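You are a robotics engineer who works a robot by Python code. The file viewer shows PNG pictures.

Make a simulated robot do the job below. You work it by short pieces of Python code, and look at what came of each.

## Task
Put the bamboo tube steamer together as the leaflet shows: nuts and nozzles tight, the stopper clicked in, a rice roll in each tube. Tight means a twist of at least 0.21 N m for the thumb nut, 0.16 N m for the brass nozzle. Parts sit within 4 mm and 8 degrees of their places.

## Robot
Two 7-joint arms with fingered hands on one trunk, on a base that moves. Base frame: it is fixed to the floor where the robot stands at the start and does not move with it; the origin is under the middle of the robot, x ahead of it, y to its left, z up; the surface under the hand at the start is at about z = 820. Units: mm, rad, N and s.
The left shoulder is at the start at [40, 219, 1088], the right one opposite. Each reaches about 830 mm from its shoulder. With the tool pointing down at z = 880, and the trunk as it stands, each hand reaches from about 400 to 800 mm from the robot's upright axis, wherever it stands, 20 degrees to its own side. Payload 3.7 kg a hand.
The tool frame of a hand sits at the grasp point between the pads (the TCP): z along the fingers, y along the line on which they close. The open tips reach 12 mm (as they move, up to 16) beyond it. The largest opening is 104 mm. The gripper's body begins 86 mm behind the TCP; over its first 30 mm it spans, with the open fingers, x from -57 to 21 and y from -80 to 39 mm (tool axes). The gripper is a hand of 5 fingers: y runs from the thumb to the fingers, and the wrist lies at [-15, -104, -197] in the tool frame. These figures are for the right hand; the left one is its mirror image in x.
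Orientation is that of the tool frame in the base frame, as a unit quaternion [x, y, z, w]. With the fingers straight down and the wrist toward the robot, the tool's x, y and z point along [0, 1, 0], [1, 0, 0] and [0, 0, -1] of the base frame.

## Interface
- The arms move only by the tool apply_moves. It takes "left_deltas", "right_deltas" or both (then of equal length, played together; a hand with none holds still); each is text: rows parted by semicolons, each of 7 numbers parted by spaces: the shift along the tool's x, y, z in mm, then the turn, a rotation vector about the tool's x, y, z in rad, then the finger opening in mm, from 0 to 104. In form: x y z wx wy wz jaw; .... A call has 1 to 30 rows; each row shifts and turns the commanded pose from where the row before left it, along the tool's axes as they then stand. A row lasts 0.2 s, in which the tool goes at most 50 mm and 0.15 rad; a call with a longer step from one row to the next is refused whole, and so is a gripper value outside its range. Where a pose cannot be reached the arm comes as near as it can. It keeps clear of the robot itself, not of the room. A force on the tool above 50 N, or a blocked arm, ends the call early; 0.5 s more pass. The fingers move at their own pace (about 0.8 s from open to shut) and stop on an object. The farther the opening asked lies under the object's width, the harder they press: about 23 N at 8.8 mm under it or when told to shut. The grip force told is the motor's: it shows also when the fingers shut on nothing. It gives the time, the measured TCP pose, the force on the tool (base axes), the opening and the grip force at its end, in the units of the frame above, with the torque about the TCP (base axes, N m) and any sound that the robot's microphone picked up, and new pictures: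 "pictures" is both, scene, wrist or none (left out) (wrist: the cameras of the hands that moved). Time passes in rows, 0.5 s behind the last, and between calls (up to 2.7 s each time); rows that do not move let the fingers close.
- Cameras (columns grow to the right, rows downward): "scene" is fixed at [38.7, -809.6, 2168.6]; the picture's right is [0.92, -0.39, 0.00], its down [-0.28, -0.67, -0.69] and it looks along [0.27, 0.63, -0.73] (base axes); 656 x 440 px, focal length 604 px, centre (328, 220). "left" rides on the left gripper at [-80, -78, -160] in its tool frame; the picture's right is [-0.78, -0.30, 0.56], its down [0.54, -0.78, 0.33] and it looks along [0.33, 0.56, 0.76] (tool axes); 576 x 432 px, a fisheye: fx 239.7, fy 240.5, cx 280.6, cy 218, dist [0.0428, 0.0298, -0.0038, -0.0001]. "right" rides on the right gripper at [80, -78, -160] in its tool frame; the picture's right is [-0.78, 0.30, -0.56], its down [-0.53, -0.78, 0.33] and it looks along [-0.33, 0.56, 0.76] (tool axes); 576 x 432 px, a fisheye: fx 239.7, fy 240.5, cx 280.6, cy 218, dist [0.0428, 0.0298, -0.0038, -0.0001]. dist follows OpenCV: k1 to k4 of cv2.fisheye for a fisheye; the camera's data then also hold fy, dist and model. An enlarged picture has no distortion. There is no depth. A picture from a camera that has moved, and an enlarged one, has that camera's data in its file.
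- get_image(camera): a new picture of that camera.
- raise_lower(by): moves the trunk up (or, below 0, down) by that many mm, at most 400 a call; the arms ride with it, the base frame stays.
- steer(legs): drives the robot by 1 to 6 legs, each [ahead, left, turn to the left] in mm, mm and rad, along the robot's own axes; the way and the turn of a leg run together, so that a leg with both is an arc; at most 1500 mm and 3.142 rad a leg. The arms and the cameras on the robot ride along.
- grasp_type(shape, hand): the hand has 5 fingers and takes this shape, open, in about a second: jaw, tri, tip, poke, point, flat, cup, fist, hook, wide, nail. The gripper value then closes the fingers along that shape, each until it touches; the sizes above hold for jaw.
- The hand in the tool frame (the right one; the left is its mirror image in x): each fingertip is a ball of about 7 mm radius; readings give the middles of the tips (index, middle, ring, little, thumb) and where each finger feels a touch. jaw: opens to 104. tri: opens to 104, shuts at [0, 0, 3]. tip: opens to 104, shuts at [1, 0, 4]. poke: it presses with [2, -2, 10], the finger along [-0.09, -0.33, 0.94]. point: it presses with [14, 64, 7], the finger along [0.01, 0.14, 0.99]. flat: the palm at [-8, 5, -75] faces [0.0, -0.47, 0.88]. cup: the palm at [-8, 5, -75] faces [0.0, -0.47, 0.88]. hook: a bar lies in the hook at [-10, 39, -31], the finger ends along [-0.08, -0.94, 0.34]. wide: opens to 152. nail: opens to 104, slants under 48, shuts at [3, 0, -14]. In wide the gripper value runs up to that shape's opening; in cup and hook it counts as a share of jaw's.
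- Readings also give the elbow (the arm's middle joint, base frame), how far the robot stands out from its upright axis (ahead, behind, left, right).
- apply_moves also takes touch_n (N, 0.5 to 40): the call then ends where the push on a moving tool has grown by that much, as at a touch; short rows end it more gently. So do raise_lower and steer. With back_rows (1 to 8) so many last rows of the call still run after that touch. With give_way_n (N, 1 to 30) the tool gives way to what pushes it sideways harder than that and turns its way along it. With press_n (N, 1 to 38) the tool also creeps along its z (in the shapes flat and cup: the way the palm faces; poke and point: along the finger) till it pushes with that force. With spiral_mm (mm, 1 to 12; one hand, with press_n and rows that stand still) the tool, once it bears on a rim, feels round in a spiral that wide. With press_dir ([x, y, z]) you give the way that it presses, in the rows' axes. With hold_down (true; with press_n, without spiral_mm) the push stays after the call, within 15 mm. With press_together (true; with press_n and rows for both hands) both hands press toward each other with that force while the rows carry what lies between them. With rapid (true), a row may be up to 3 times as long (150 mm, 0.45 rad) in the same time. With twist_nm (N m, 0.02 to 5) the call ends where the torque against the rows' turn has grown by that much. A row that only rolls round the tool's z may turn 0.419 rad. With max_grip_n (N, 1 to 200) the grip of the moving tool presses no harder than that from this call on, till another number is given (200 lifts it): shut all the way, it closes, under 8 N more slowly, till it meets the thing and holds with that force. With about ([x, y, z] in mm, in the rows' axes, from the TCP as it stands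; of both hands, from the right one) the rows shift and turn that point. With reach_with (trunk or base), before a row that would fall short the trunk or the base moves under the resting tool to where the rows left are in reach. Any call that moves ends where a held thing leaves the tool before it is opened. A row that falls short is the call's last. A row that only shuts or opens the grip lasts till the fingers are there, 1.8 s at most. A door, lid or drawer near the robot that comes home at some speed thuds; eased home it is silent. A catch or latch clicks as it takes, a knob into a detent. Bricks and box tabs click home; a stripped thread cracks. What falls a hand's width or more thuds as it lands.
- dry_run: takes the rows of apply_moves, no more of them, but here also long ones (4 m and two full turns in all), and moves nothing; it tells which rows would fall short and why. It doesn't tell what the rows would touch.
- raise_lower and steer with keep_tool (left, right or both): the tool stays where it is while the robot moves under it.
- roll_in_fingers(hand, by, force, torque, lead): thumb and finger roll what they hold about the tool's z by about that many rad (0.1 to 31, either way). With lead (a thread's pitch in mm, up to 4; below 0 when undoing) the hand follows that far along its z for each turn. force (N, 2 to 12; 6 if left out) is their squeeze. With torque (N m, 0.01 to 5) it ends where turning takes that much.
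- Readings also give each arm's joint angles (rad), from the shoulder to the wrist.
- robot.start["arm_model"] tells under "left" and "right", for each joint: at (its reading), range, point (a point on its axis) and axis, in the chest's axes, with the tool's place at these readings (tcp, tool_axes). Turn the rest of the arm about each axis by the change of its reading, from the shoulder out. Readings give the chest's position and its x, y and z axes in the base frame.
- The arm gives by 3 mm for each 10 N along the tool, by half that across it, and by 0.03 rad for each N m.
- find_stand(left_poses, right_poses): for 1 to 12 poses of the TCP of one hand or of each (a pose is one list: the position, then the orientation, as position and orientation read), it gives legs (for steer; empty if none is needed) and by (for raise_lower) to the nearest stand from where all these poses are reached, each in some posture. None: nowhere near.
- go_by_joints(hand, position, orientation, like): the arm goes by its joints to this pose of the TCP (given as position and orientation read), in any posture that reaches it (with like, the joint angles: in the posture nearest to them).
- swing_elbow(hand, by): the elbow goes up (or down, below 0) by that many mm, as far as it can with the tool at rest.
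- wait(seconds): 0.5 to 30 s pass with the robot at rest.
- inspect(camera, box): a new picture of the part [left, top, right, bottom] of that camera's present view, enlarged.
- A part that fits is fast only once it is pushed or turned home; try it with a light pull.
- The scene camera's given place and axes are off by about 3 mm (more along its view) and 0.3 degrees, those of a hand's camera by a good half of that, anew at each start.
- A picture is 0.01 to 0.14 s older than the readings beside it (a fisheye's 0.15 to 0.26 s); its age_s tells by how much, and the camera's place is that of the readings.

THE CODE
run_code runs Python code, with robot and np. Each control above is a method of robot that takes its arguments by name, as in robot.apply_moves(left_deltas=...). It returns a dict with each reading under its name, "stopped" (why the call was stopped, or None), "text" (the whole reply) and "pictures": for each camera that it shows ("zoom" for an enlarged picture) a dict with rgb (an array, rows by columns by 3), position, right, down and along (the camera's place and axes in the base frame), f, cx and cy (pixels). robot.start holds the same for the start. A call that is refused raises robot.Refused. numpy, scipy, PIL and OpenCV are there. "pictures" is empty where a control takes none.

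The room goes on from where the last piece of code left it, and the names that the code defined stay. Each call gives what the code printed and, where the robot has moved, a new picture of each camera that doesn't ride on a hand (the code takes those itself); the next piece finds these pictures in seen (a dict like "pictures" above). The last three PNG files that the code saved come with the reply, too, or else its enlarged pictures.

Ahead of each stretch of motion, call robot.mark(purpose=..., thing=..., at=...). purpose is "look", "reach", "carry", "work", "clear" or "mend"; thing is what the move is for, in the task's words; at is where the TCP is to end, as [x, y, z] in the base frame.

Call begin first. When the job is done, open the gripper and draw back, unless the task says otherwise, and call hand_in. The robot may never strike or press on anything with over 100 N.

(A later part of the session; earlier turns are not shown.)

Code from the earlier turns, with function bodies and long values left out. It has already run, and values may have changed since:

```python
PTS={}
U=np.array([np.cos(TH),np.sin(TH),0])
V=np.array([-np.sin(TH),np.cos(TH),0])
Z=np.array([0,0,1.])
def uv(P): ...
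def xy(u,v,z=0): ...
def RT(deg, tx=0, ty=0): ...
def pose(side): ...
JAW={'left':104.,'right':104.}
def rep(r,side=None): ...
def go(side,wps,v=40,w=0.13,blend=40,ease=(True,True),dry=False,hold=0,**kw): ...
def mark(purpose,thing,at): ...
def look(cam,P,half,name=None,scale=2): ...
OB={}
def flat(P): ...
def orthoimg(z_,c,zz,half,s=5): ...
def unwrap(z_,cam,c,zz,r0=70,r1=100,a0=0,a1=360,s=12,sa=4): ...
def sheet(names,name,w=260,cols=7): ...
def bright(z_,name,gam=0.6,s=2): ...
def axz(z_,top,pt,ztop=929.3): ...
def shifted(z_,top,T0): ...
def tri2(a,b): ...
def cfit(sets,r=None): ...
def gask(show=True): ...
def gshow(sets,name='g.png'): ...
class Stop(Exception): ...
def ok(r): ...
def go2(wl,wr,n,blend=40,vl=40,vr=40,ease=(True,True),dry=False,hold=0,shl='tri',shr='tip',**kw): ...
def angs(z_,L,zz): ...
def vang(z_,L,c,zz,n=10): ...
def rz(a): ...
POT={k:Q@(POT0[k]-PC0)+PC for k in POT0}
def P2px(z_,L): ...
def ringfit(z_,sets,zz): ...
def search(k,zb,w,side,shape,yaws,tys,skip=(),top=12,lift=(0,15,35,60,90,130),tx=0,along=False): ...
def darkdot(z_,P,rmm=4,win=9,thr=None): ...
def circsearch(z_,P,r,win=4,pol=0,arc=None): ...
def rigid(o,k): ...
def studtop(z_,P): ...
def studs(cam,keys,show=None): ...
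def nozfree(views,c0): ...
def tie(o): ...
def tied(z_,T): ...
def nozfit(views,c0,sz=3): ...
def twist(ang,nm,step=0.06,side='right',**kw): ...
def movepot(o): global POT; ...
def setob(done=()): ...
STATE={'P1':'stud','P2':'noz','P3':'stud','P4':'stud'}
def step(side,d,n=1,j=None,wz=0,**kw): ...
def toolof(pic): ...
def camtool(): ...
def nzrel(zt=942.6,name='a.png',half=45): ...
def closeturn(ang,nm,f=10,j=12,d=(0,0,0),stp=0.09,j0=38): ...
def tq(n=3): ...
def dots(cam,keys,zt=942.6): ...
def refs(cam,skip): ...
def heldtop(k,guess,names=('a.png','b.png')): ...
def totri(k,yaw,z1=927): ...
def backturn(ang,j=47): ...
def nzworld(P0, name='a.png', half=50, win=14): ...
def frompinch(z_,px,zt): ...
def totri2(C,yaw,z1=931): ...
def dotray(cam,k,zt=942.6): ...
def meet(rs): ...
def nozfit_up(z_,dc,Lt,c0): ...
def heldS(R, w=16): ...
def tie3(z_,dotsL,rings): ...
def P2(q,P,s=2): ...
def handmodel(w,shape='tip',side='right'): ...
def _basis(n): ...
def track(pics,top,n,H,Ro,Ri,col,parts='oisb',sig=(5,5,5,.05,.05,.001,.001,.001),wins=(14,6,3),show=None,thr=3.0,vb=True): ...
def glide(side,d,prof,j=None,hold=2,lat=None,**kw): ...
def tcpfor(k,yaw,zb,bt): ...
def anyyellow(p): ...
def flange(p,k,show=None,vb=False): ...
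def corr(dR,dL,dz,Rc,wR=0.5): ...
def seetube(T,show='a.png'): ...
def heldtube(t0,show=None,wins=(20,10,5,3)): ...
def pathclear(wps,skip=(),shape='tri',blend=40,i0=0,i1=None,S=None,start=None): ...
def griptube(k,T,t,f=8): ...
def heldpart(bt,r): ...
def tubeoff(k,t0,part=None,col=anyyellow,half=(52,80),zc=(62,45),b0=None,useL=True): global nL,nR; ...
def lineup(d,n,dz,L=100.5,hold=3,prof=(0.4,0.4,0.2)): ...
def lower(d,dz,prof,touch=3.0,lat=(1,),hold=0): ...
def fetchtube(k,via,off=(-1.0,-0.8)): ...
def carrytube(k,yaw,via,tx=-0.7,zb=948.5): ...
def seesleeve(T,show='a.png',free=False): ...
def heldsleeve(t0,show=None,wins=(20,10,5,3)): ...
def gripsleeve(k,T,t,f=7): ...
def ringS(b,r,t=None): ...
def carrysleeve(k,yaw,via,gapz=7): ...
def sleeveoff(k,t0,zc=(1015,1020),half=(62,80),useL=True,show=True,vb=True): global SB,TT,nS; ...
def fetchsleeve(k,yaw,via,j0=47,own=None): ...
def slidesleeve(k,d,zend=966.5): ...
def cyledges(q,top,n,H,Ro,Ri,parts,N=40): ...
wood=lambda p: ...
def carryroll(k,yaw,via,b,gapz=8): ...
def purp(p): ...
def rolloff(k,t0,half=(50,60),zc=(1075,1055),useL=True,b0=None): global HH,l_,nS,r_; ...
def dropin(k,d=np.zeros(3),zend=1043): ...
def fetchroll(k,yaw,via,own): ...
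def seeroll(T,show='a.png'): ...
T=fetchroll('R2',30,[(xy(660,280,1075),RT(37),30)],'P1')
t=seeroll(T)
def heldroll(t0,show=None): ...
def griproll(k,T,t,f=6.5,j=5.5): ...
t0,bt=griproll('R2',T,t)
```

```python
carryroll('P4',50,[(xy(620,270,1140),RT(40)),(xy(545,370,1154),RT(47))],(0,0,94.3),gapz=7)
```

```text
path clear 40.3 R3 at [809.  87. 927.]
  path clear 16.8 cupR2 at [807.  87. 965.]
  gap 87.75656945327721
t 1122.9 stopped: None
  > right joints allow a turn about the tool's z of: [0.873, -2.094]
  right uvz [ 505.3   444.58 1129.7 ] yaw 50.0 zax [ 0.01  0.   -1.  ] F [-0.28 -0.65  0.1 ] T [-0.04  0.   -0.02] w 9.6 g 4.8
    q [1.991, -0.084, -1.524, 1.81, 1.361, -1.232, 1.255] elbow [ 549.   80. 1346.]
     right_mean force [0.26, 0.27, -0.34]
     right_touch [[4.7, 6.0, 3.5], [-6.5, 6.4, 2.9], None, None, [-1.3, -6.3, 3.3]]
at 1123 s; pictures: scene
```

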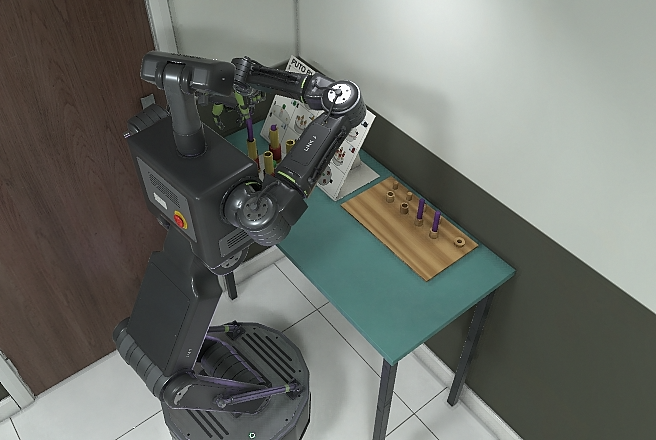

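```python
d,t0=rolloff('P4',t0,half=(50,45),zc=(1075,1045))
```

```text
track top [ 506.36  444.67 1133.74] bot [ 505.1   441.35 1036.8 ] n [0.01 0.03 1.  ] H,Ro,Ri [97.01  7.78  0.  ] inl 72/82 rms 0.12
  right only [-0.6  -3.75  6.4 ] [0.7 2. ]
  track top [ 504.56  443.02 1076.61] bot [ 503.57  441.31 1036.66] n [0.03 0.04 1.  ] H,Ro,Ri [40.   7.1  0. ] inl 57/67 rms 0.09
  meet err 0.72 len 97.0
  => offset [-1.37 -3.88  6.38] lean [1.2 2. ] tool top [-0.16  0.75 -4.39]
at 1123 s; pictures: a.png, b.png
```

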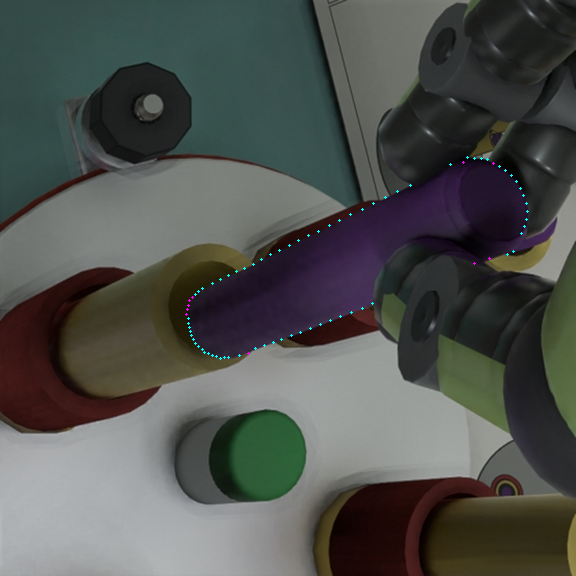

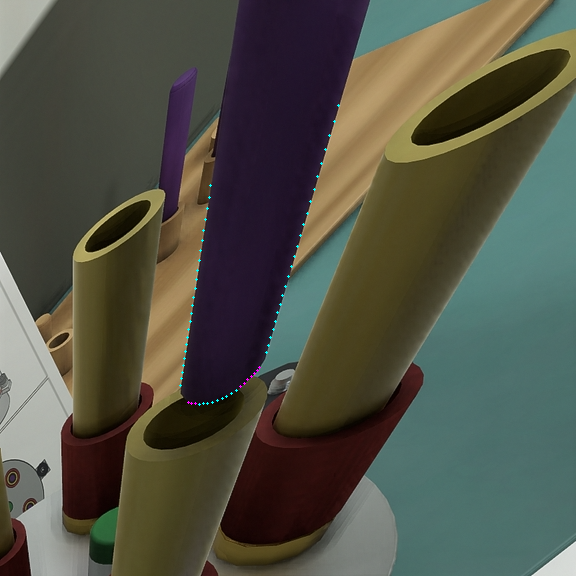

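```python
d[:2]=xy(-1.1,-3.8,0)[:2]
lineup(d*0.95,0.7*nS+0.3*Z,3.0,L=93,prof=(0.35,0.4,0.25))
d,t0=rolloff('P4',t0,half=(50,45),zc=(1075,1045))
```

```text
t 1124.3 stopped: None
  > right joints allow a turn about the tool's z of: [0.873, -2.269]
  right uvz [ 506.4   445.93 1126.2 ] yaw 50.0 zax [ 0.02  0.03 -1.  ] F [-0.37 -0.21 -0.2 ] T [ 0.01 -0.01  0.  ] w 9.6 g 4.5
    q [1.988, -0.079, -1.534, 1.836, 1.321, -1.22, 1.288] elbow [ 552.   79. 1344.]
     right_mean force [-0.13, -0.02, -0.49]
     right_touch [[4.9, 6.2, 2.6], [-6.0, 6.1, 2.9], None, None, [-0.8, -6.2, 2.5]]
  track top [ 506.14  445.5  1132.25] bot [ 506.53  444.12 1035.31] n [-0.    0.01  1.  ] H,Ro,Ri [96.96  7.74  0.  ] inl 71/84 rms 0.12
  right only [ 0.83 -0.98  4.91] [-0.2  0.8]
  track top [ 505.28  445.96 1075.01] bot [ 504.99  445.11 1035.02] n [0.01 0.02 1.  ] H,Ro,Ri [40.    7.04  0.  ] inl 54/72 rms 0.09
  meet err 0.66 len 97.9
  => offset [ 0.56 -1.06  3.95] lean [-0.1  0.9] tool top [-0.17  0.85 -4.36]
at 1124 s; pictures: scene, a.png, b.png
```

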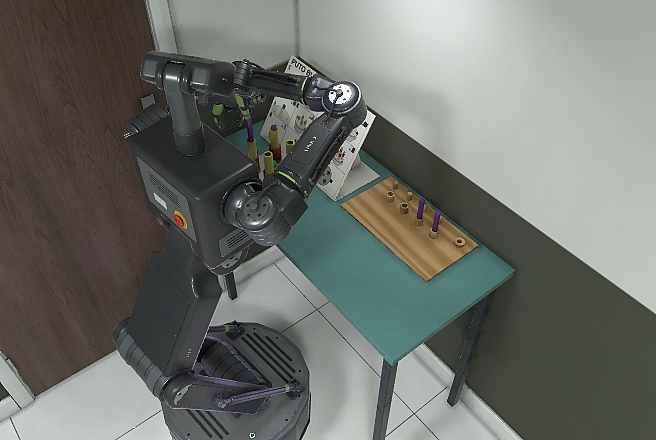

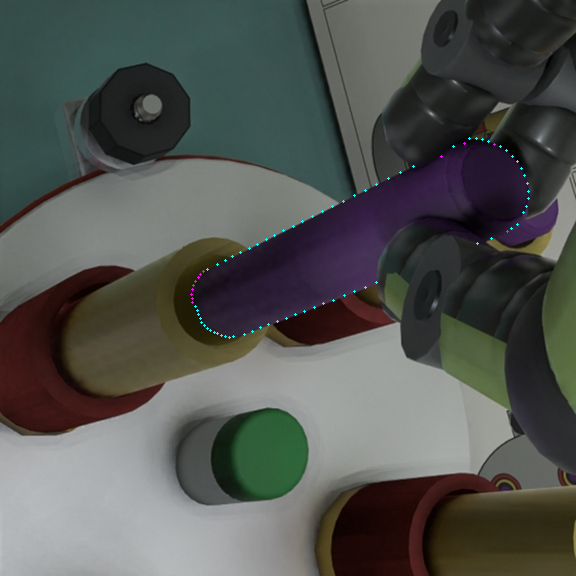

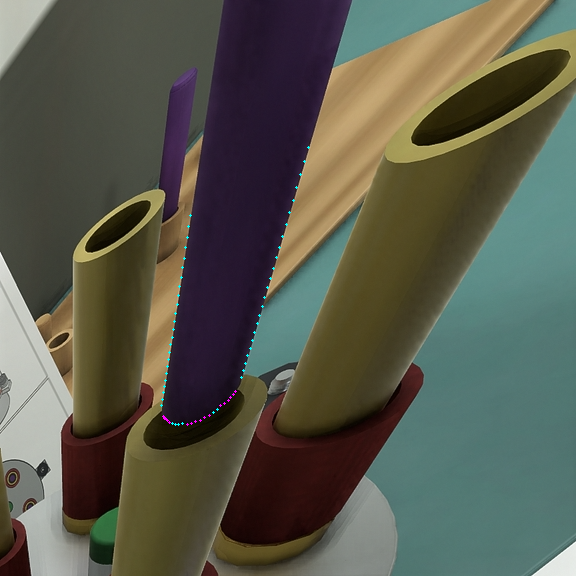

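```python
def putroll(k,d,zend=1043):
    dz=pose('right')[0][2]-zend
    r=lower(d,dz,[0.4,0.9,1,1,1,1.2,1.5,2,3.2]+[5]*13+[3.5,2,1],touch=2.4,lat=(0.6,0.4),hold=1)
    S_=np.r_[POT[k][:2],0]; r_=look('right',S_+Z*1030,35,'a.png'); l_=look('left',S_+Z*1030,45,'b.png'); return r
r=putroll('P4',d*0.9)
```

```text
t 1129.7 stopped: None
  > right joints allow a turn about the tool's z of: [0.873, -2.269]
  right uvz [ 502.64  445.83 1043.3 ] yaw 50.0 zax [ 0.02  0.03 -1.  ] F [-0.11  0.34  0.5 ] T [0.02 0.04 0.  ] w 9.6 g 4.9
    q [1.749, -0.108, -1.628, 1.895, 1.042, -1.255, 1.379] elbow [ 569.   88. 1270.]
     right_touch [[4.9, 5.2, 2.3], [-5.6, 5.7, 3.4], None, None, [-1.2, -5.7, 3.2]]
at 1130 s; pictures: scene, a.png, b.png
```

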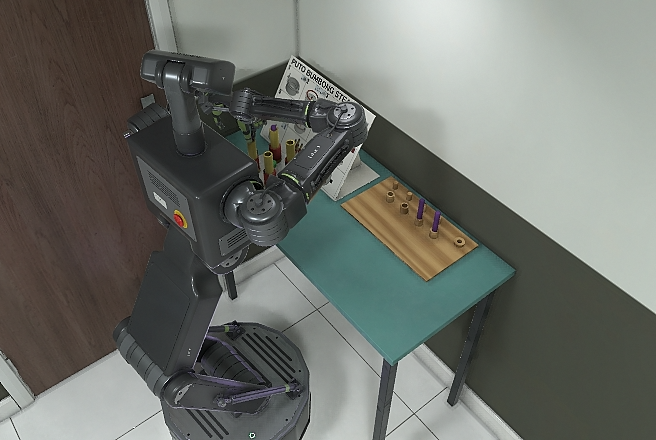

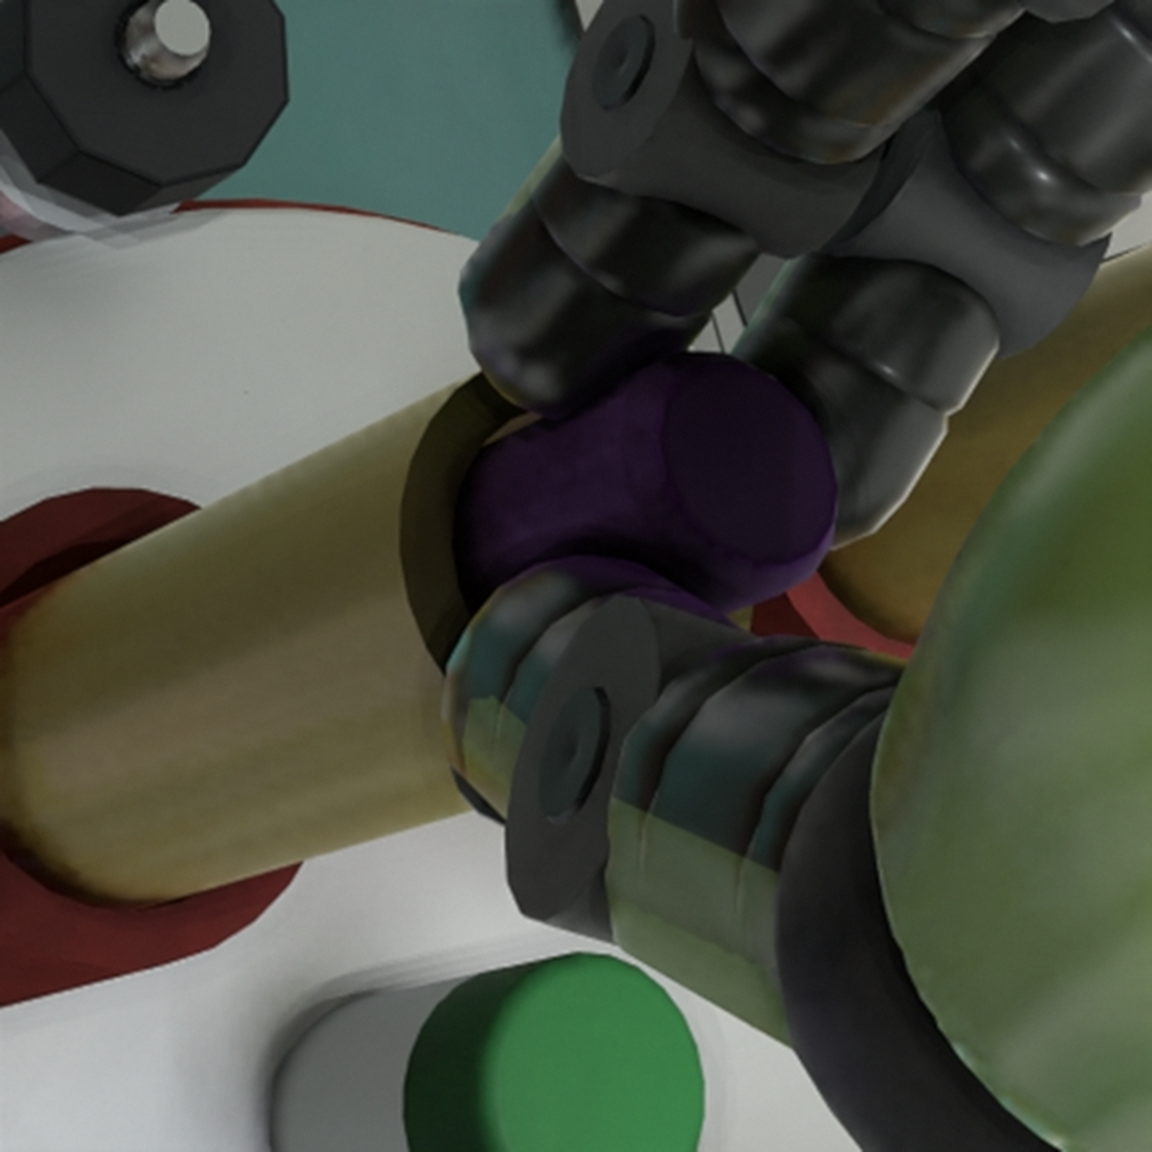

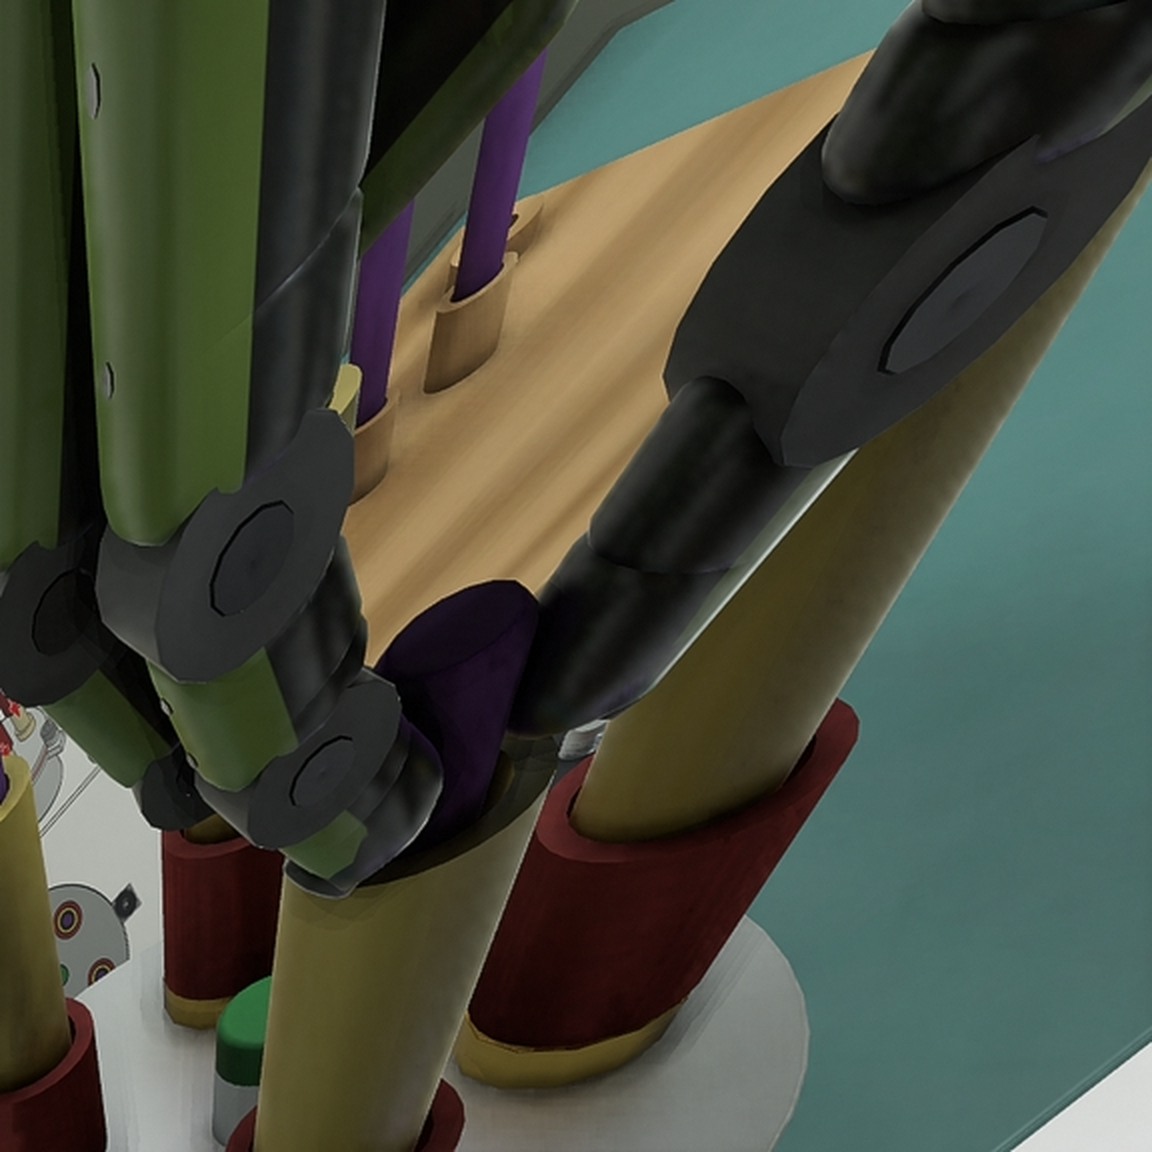

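```python
STATE['P4']='roll'; setob()
T=fetchroll('R3',28,[(xy(620,270,1076),RT(40),30)],'P4')
t=seeroll(T); l_=look('left',np.r_[POT['NK'][:2],985],100,'b.png')
```

```text
t 1131.2 stopped: None
  > right joints allow a turn about the tool's z of: [0.873, -2.269]
  right uvz [ 502.88  445.56 1043.5 ] yaw 50.0 zax [ 0.02  0.02 -1.  ] F [ 0.23  0.46 -1.3 ] T [ 0.01 -0.04  0.01] w 31.7 g 0.0
    q [1.749, -0.108, -1.627, 1.895, 1.042, -1.255, 1.379] elbow [ 569.   88. 1270.]
     right_mean force [0.24, -0.14, -0.1]
  path clear 12.8 P4 at [ 503.  446. 1061.]
t 1136.8 stopped: None
  > right joints allow a turn about the tool's z of: [2.793, -1.571]
  right uvz [808.19  23.63 943.7 ] yaw 27.8 zax [ 0.    0.01 -1.  ] F [-0.37  0.93  0.5 ] T [-0.02 -0.04 -0.02] w 31.5 g 0.1
    q [1.471, 0.941, -1.679, 1.573, 1.29, -0.759, 0.375] elbow [ 495. -219. 1198.]
     right_mean force [-0.23, -0.3, -0.19]
  track top [809.36  22.49 927.02] bot [809.34  22.76 857.02] n [ 0. -0.  1.] H,Ro,Ri [70.    7.93  0.  ] inl 69/69 rms 0.05
tool [-1.57 -0.21 16.7 ] camTCP [808.82  23.81 943.73]
at 1137 s; pictures: scene, a.png, b.png
```

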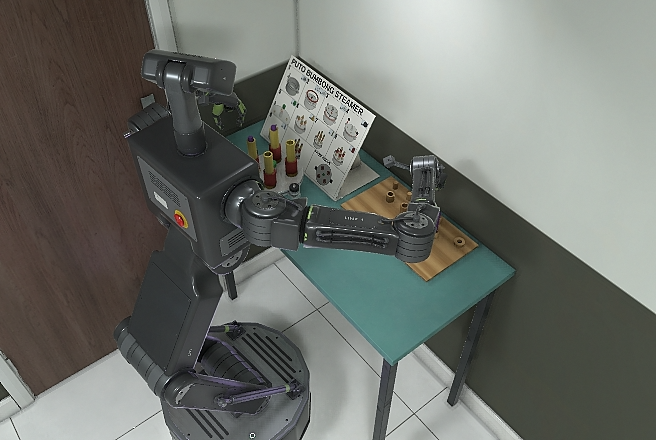

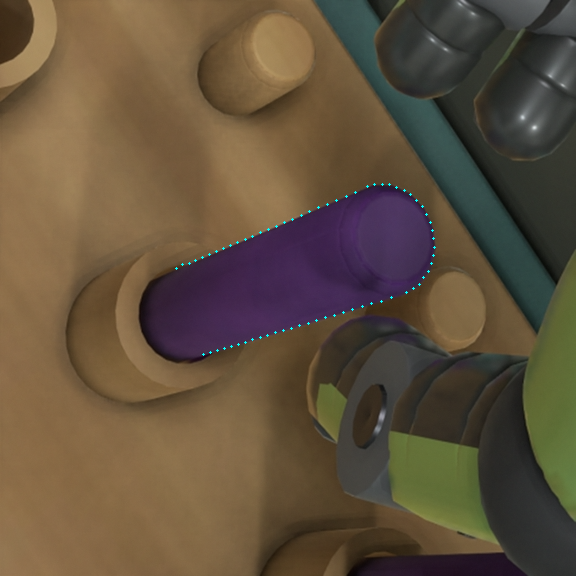

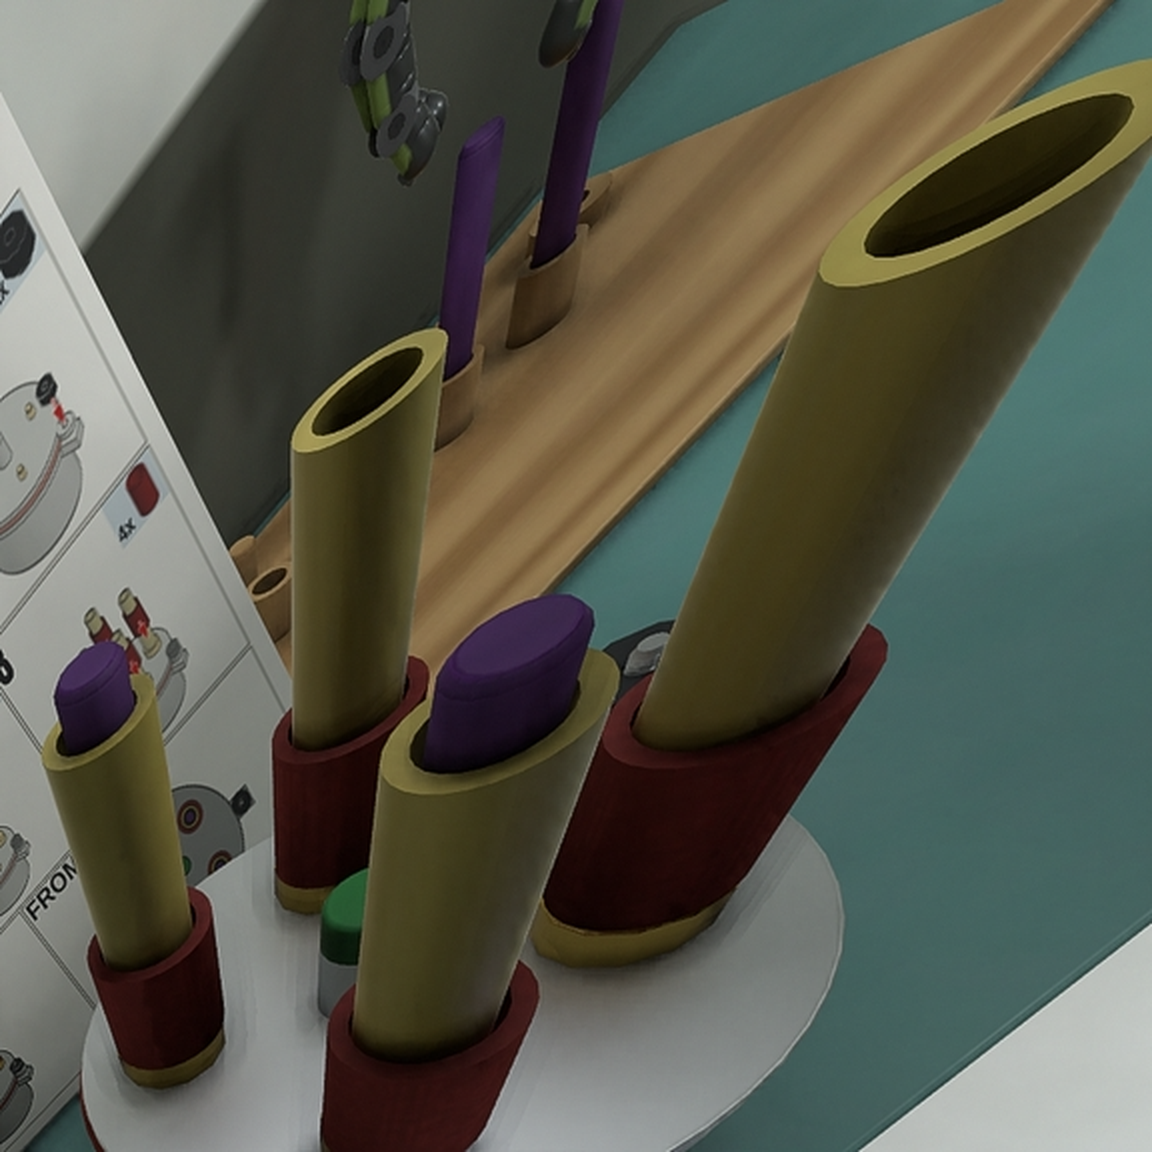

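```python
t0,bt=griproll('R3',T,t)
```

```text
t 1138.1 stopped: None
  > right joints allow a turn about the tool's z of: [2.618, -1.396]
  right uvz [808.75  22.64 924.1 ] yaw 27.8 zax [ 0.    0.01 -1.  ] F [ 0.32 -0.71 -0.3 ] T [ 0.    0.   -0.01] w 31.5 g 0.1
    q [1.478, 0.929, -1.738, 1.553, 1.285, -0.705, 0.387] elbow [ 497. -219. 1193.]
     right_mean force [0.39, 0.19, -0.57]
  track top [808.46  21.66 927.01] bot [808.47  21.79 857.01] n [-0. -0.  1.] H,Ro,Ri [70.    7.91  0.  ] inl 69/69 rms 0.04
tool [-0.46 -1.04 -4.34] camTCP [809.17  22.58 922.68]
t 1139.4 stopped: None
  > right joints allow a turn about the tool's z of: [2.618, -1.396]
  right uvz [808.72  22.55 924.1 ] yaw 27.8 zax [ 0.    0.01 -1.  ] F [-0.9  -0.27 -0.5 ] T [0.   0.01 0.02] w 12.9 g 4.5
    q [1.477, 0.929, -1.738, 1.553, 1.285, -0.705, 0.387] elbow [ 497. -219. 1193.]
     right_mean force [-0.35, 0.04, -0.17]
     right_touch [[3.7, 6.6, 3.4], [-4.9, 8.4, 3.6], None, None, [-1.6, -6.0, 1.8]]
[[8.5, 10.0, 3.3], [-8.8, 12.3, 3.1], [-25.4, -7.0, -60.7], [-35.2, -8.5, -66.6], [-0.1, -12.1, 1.8]] None
  track top [810.2   22.52 927.01] bot [810.    21.36 857.02] n [0.   0.02 1.  ] H,Ro,Ri [70.    7.83  0.  ] inl 53/55 rms 0.11
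tool top [-0.43  1.01 -4.35] bottom [-2.46 -0.3  93.62]
at 1139 s; pictures: scene, a.png
```

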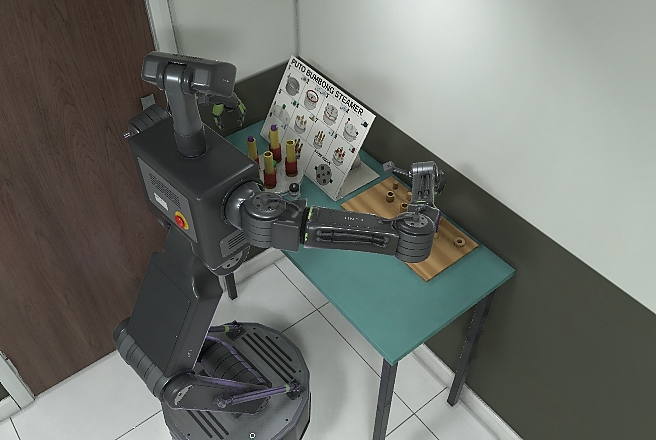

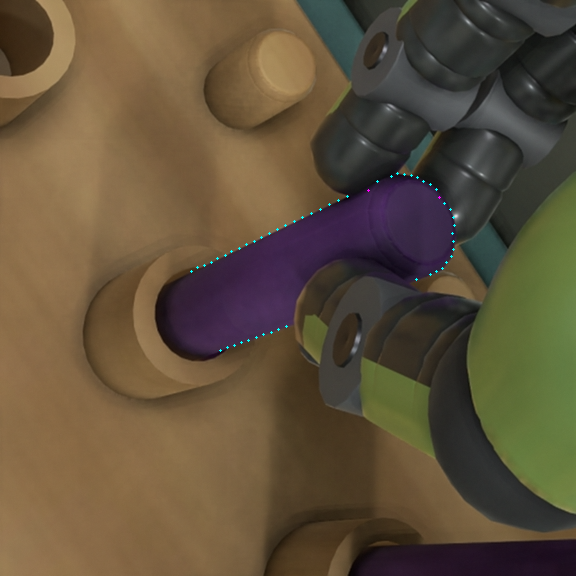

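```python
carryroll('P2',33,[(xy(622,290,1146),RT(32))],(0,0,94.3),gapz=8)
```

```text
path clear 39.4 R4 at [809.  23. 928.]
  path clear 17.8 cupR3 at [807.  23. 966.]
  gap 190.67495280333412
t 1145.4 stopped: None
  > right joints allow a turn about the tool's z of: [1.571, -2.618]
  right uvz [ 592.11  365.07 1131.  ] yaw 33.0 zax [-0.   -0.01 -1.  ] F [-0.67  0.19 -0.3 ] T [-0.01 -0.01  0.01] w 11.8 g 4.1
    q [1.937, 0.145, -1.538, 1.862, 1.319, -1.363, 1.323] elbow [ 569.    7. 1324.]
     right_mean force [0.03, -0.16, -0.37]
     right_touch [[4.3, 5.9, 2.6], [-4.8, 7.4, 4.3], None, None, [-2.1, -6.0, 2.5]]
at 1145 s; pictures: scene
```

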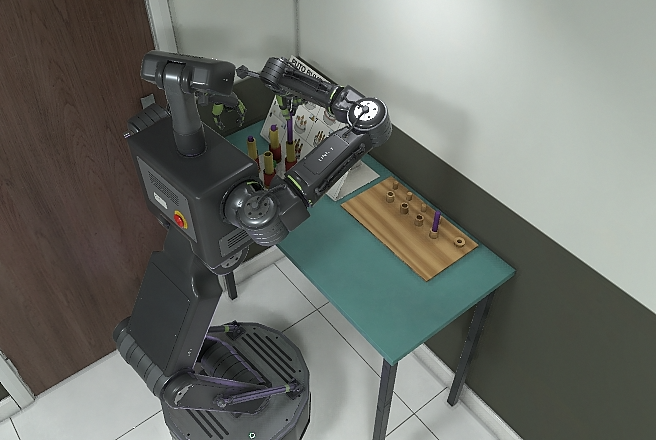

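```python
d,t0=rolloff('P2',t0,half=(50,45),zc=(1075,1045))
```

```text
track top [ 593.98  365.84 1136.87] bot [ 589.65  363.78 1039.99] n [0.04 0.02 1.  ] H,Ro,Ri [97.   7.7  0. ] inl 74/83 rms 0.13
  right only [-1.45 -1.72  9.59] [2.6 1.2]
  track top [ 590.96  366.61 1078.68] bot [ 587.86  362.94 1038.97] n [0.08 0.09 0.99] H,Ro,Ri [40.    7.22  0.  ] inl 11/11 rms 0.08
  meet err 1.09 len 97.9
  => offset [-2.14 -2.3   8.77] lean [2.9 1.5] tool top [-1.53  0.86 -4.35]
at 1145 s; pictures: a.png, b.png
```

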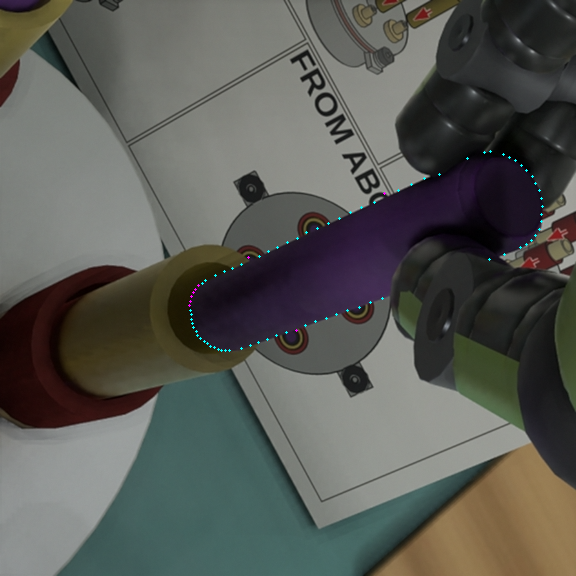

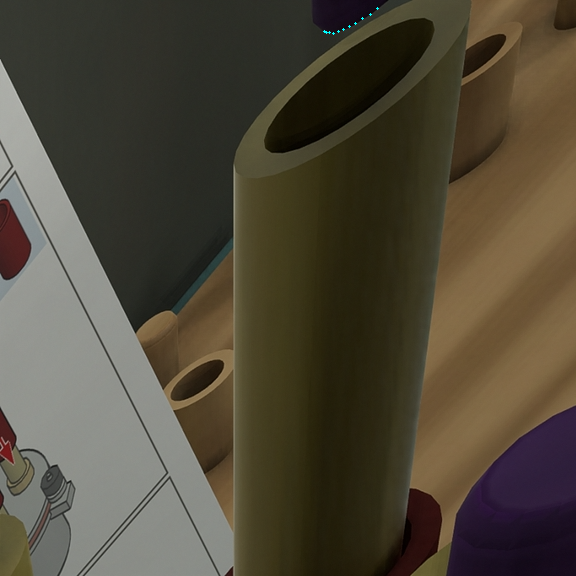

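```python
d[:2]=xy(-1.7,-1.9,0)[:2]; n_=xy(2.7/57.3,1.3/57.3,1)
lineup(d*0.95,0.7*n_+0.3*Z,5.3,L=93,prof=(0.35,0.4,0.25))
d,t0=rolloff('P2',t0,half=(50,75),zc=(1075,1045))
```

```text
t 1146.9 stopped: None
  > right joints allow a turn about the tool's z of: [1.571, -2.793]
  right uvz [ 591.    365.58 1127.3 ] yaw 33.1 zax [ 0.03  0.01 -1.  ] F [-0.32  0.71 -0.4 ] T [0.02 0.   0.01] w 11.7 g 4.2
    q [1.932, 0.147, -1.552, 1.897, 1.269, -1.356, 1.363] elbow [ 569.    6. 1328.]
     right_mean force [-0.12, 0.09, -0.46]
     right_touch [[3.7, 6.1, 2.7], [-5.3, 6.6, 3.2], None, None, [-2.1, -5.5, 2.0]]
  track top [ 592.63  364.66 1131.63] bot [ 592.41  364.43 1034.66] n [0. 0. 1.] H,Ro,Ri [96.97  7.71  0.  ] inl 72/82 rms 0.12
  right only [ 1.31 -1.07  4.26] [0.1 0.1]
  track top [ 591.57  364.72 1069.75] bot [ 597.88  356.21 1031.18] n [-0.16  0.21  0.96] H,Ro,Ri [40.    7.28  0.  ] inl 34/42 rms 0.12
  meet err 0.29 len 96.5
  => offset [ 0.83 -1.17  4.68] lean [0.4 0.2] tool top [-1.19  0.52 -4.34]
at 1147 s; pictures: scene, a.png, b.png
```

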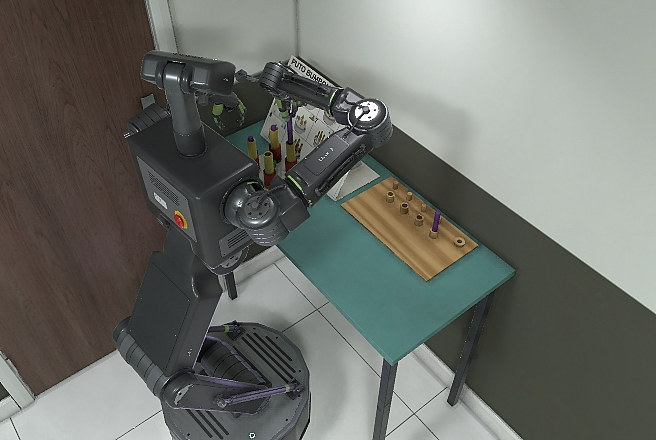

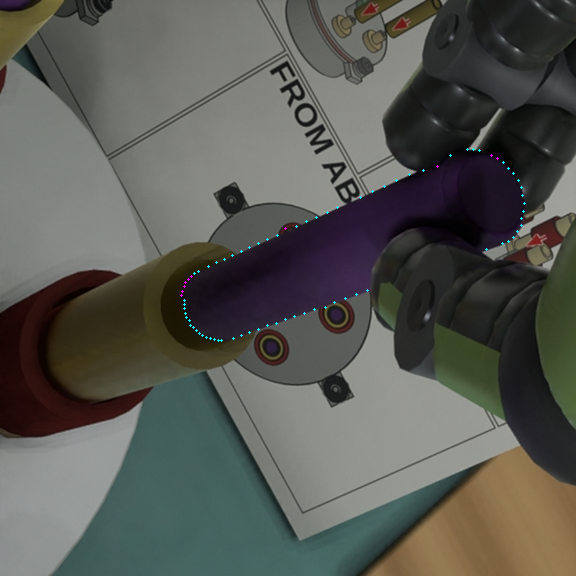

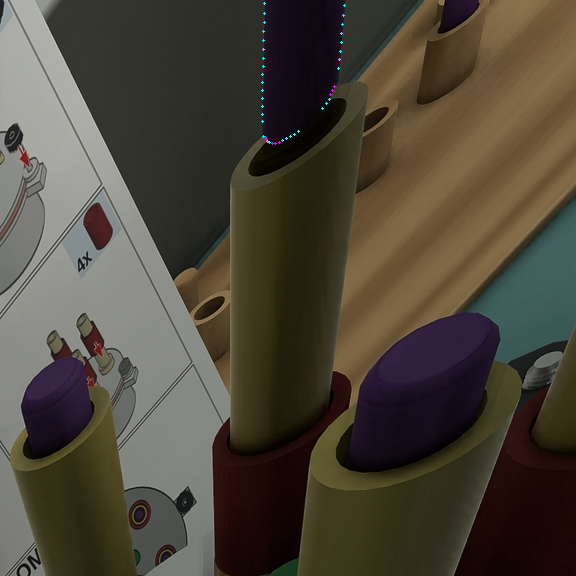

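```python
d[:2]=xy(1.0,-1.1,0)[:2]
r=putroll('P2',d*0.9)
```

```text
t 1152.3 stopped: None
  > right joints allow a turn about the tool's z of: [1.92, -3.142]
  right uvz [ 588.93  367.09 1042.2 ] yaw 33.1 zax [ 0.03  0.01 -1.  ] F [ 0.05  0.19 -0.1 ] T [0.01 0.02 0.01] w 11.9 g 4.6
    q [1.81, 0.126, -1.705, 1.955, 1.066, -1.279, 1.491] elbow [ 578.   11. 1288.]
     right_touch [[4.5, 6.5, 3.1], [-6.8, 6.6, 3.0], None, None, [-3.5, -6.3, 2.5]]
at 1152 s; pictures: scene, a.png, b.png
```

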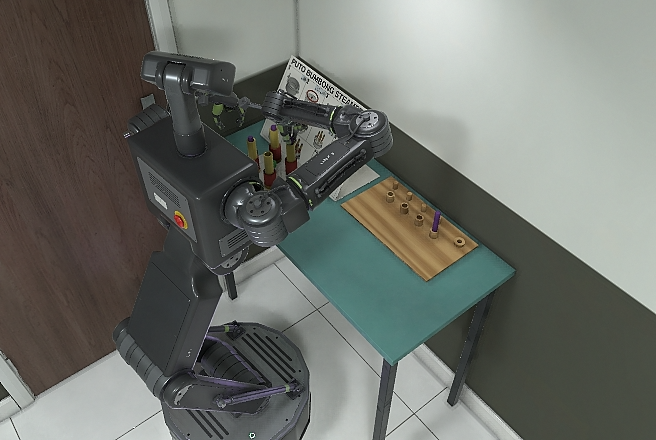

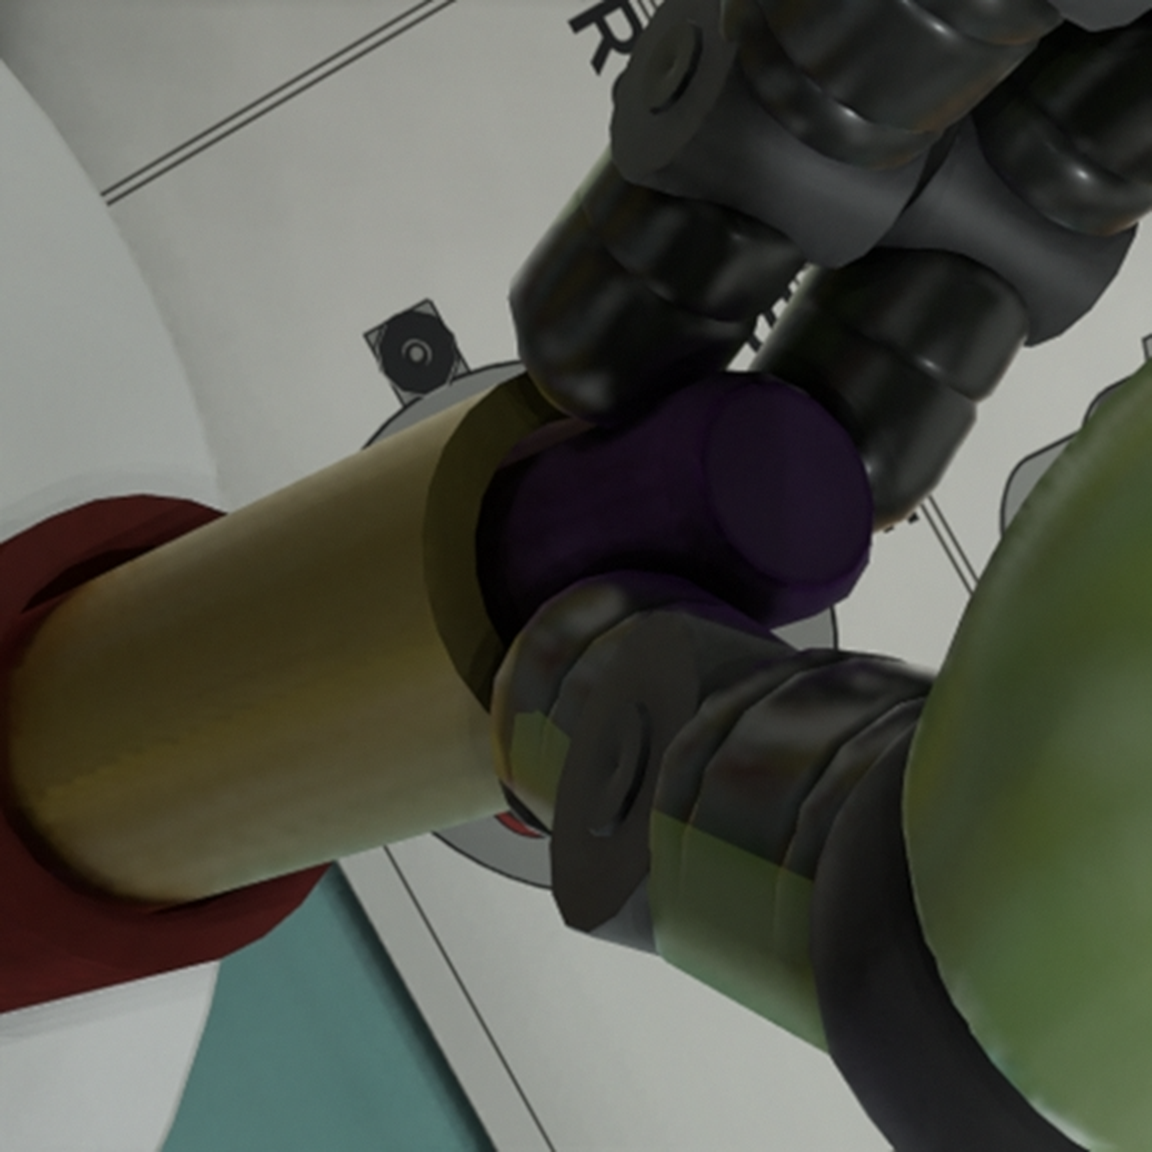

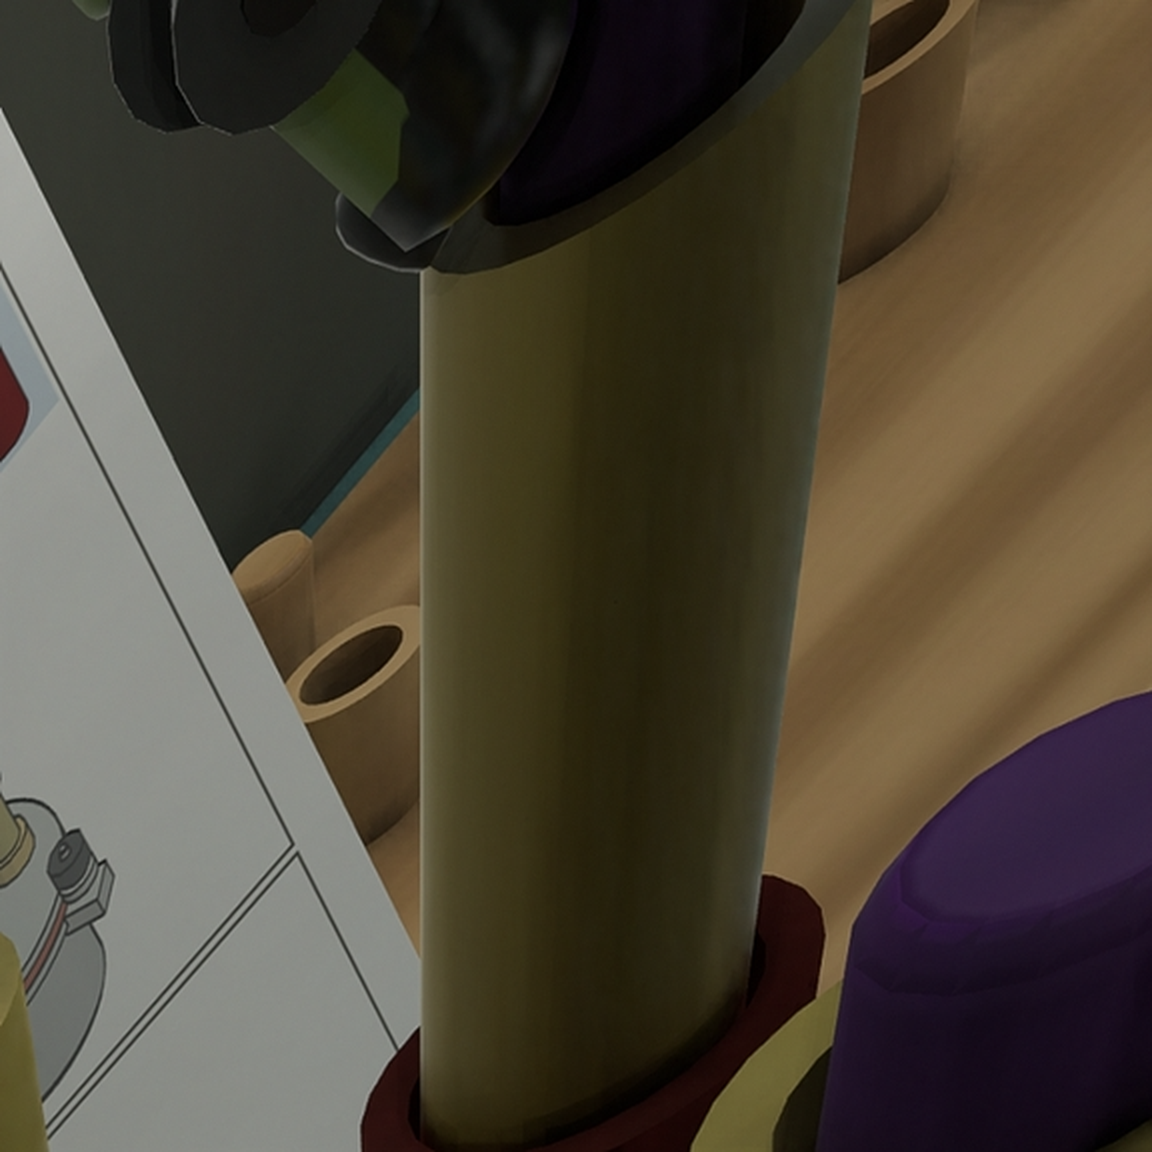

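```python
STATE['P2']='roll'; setob()
T=fetchroll('R4',28,[(xy(670,230,1068),RT(31),30)],'P2')
t=seeroll(T); l_=look('left',np.r_[POT['NK'][:2],985],100,'b.png')
```

```text
t 1153.8 stopped: None
  > right joints allow a turn about the tool's z of: [1.92, -3.142]
  right uvz [ 588.93  367.09 1042.4 ] yaw 33.1 zax [ 0.03  0.01 -1.  ] F [-0.13 -0.48  0.2 ] T [0.04 0.02 0.  ] w 30.8 g 0.1
    q [1.812, 0.126, -1.705, 1.955, 1.066, -1.279, 1.491] elbow [ 578.   11. 1288.]
     right_mean force [-0.09, -0.22, -0.29]
  path clear 12.3 P2 at [ 589.  367. 1060.]
t 1159.2 stopped: None
  > right joints allow a turn about the tool's z of: [2.793, -1.396]
  right uvz [810.43 -39.43 946.6 ] yaw 28.1 zax [ 0.  0. -1.] F [-0.54 -0.06  0.3 ] T [-0.01 -0.01  0.  ] w 30.9 g 0.1
    q [1.566, 1.038, -1.805, 1.517, 1.494, -0.688, 0.143] elbow [ 476. -242. 1215.]
     right_mean force [0.01, 0.29, -0.23]
  track top [810.11 -41.65 927.02] bot [809.81 -41.4  857.02] n [ 0. -0.  1.] H,Ro,Ri [70.    7.98  0.  ] inl 69/69 rms 0.04
tool [-1.13 -1.78 20.93] camTCP [811.13 -39.9  947.96]
at 1159 s; pictures: scene, a.png, b.png
```

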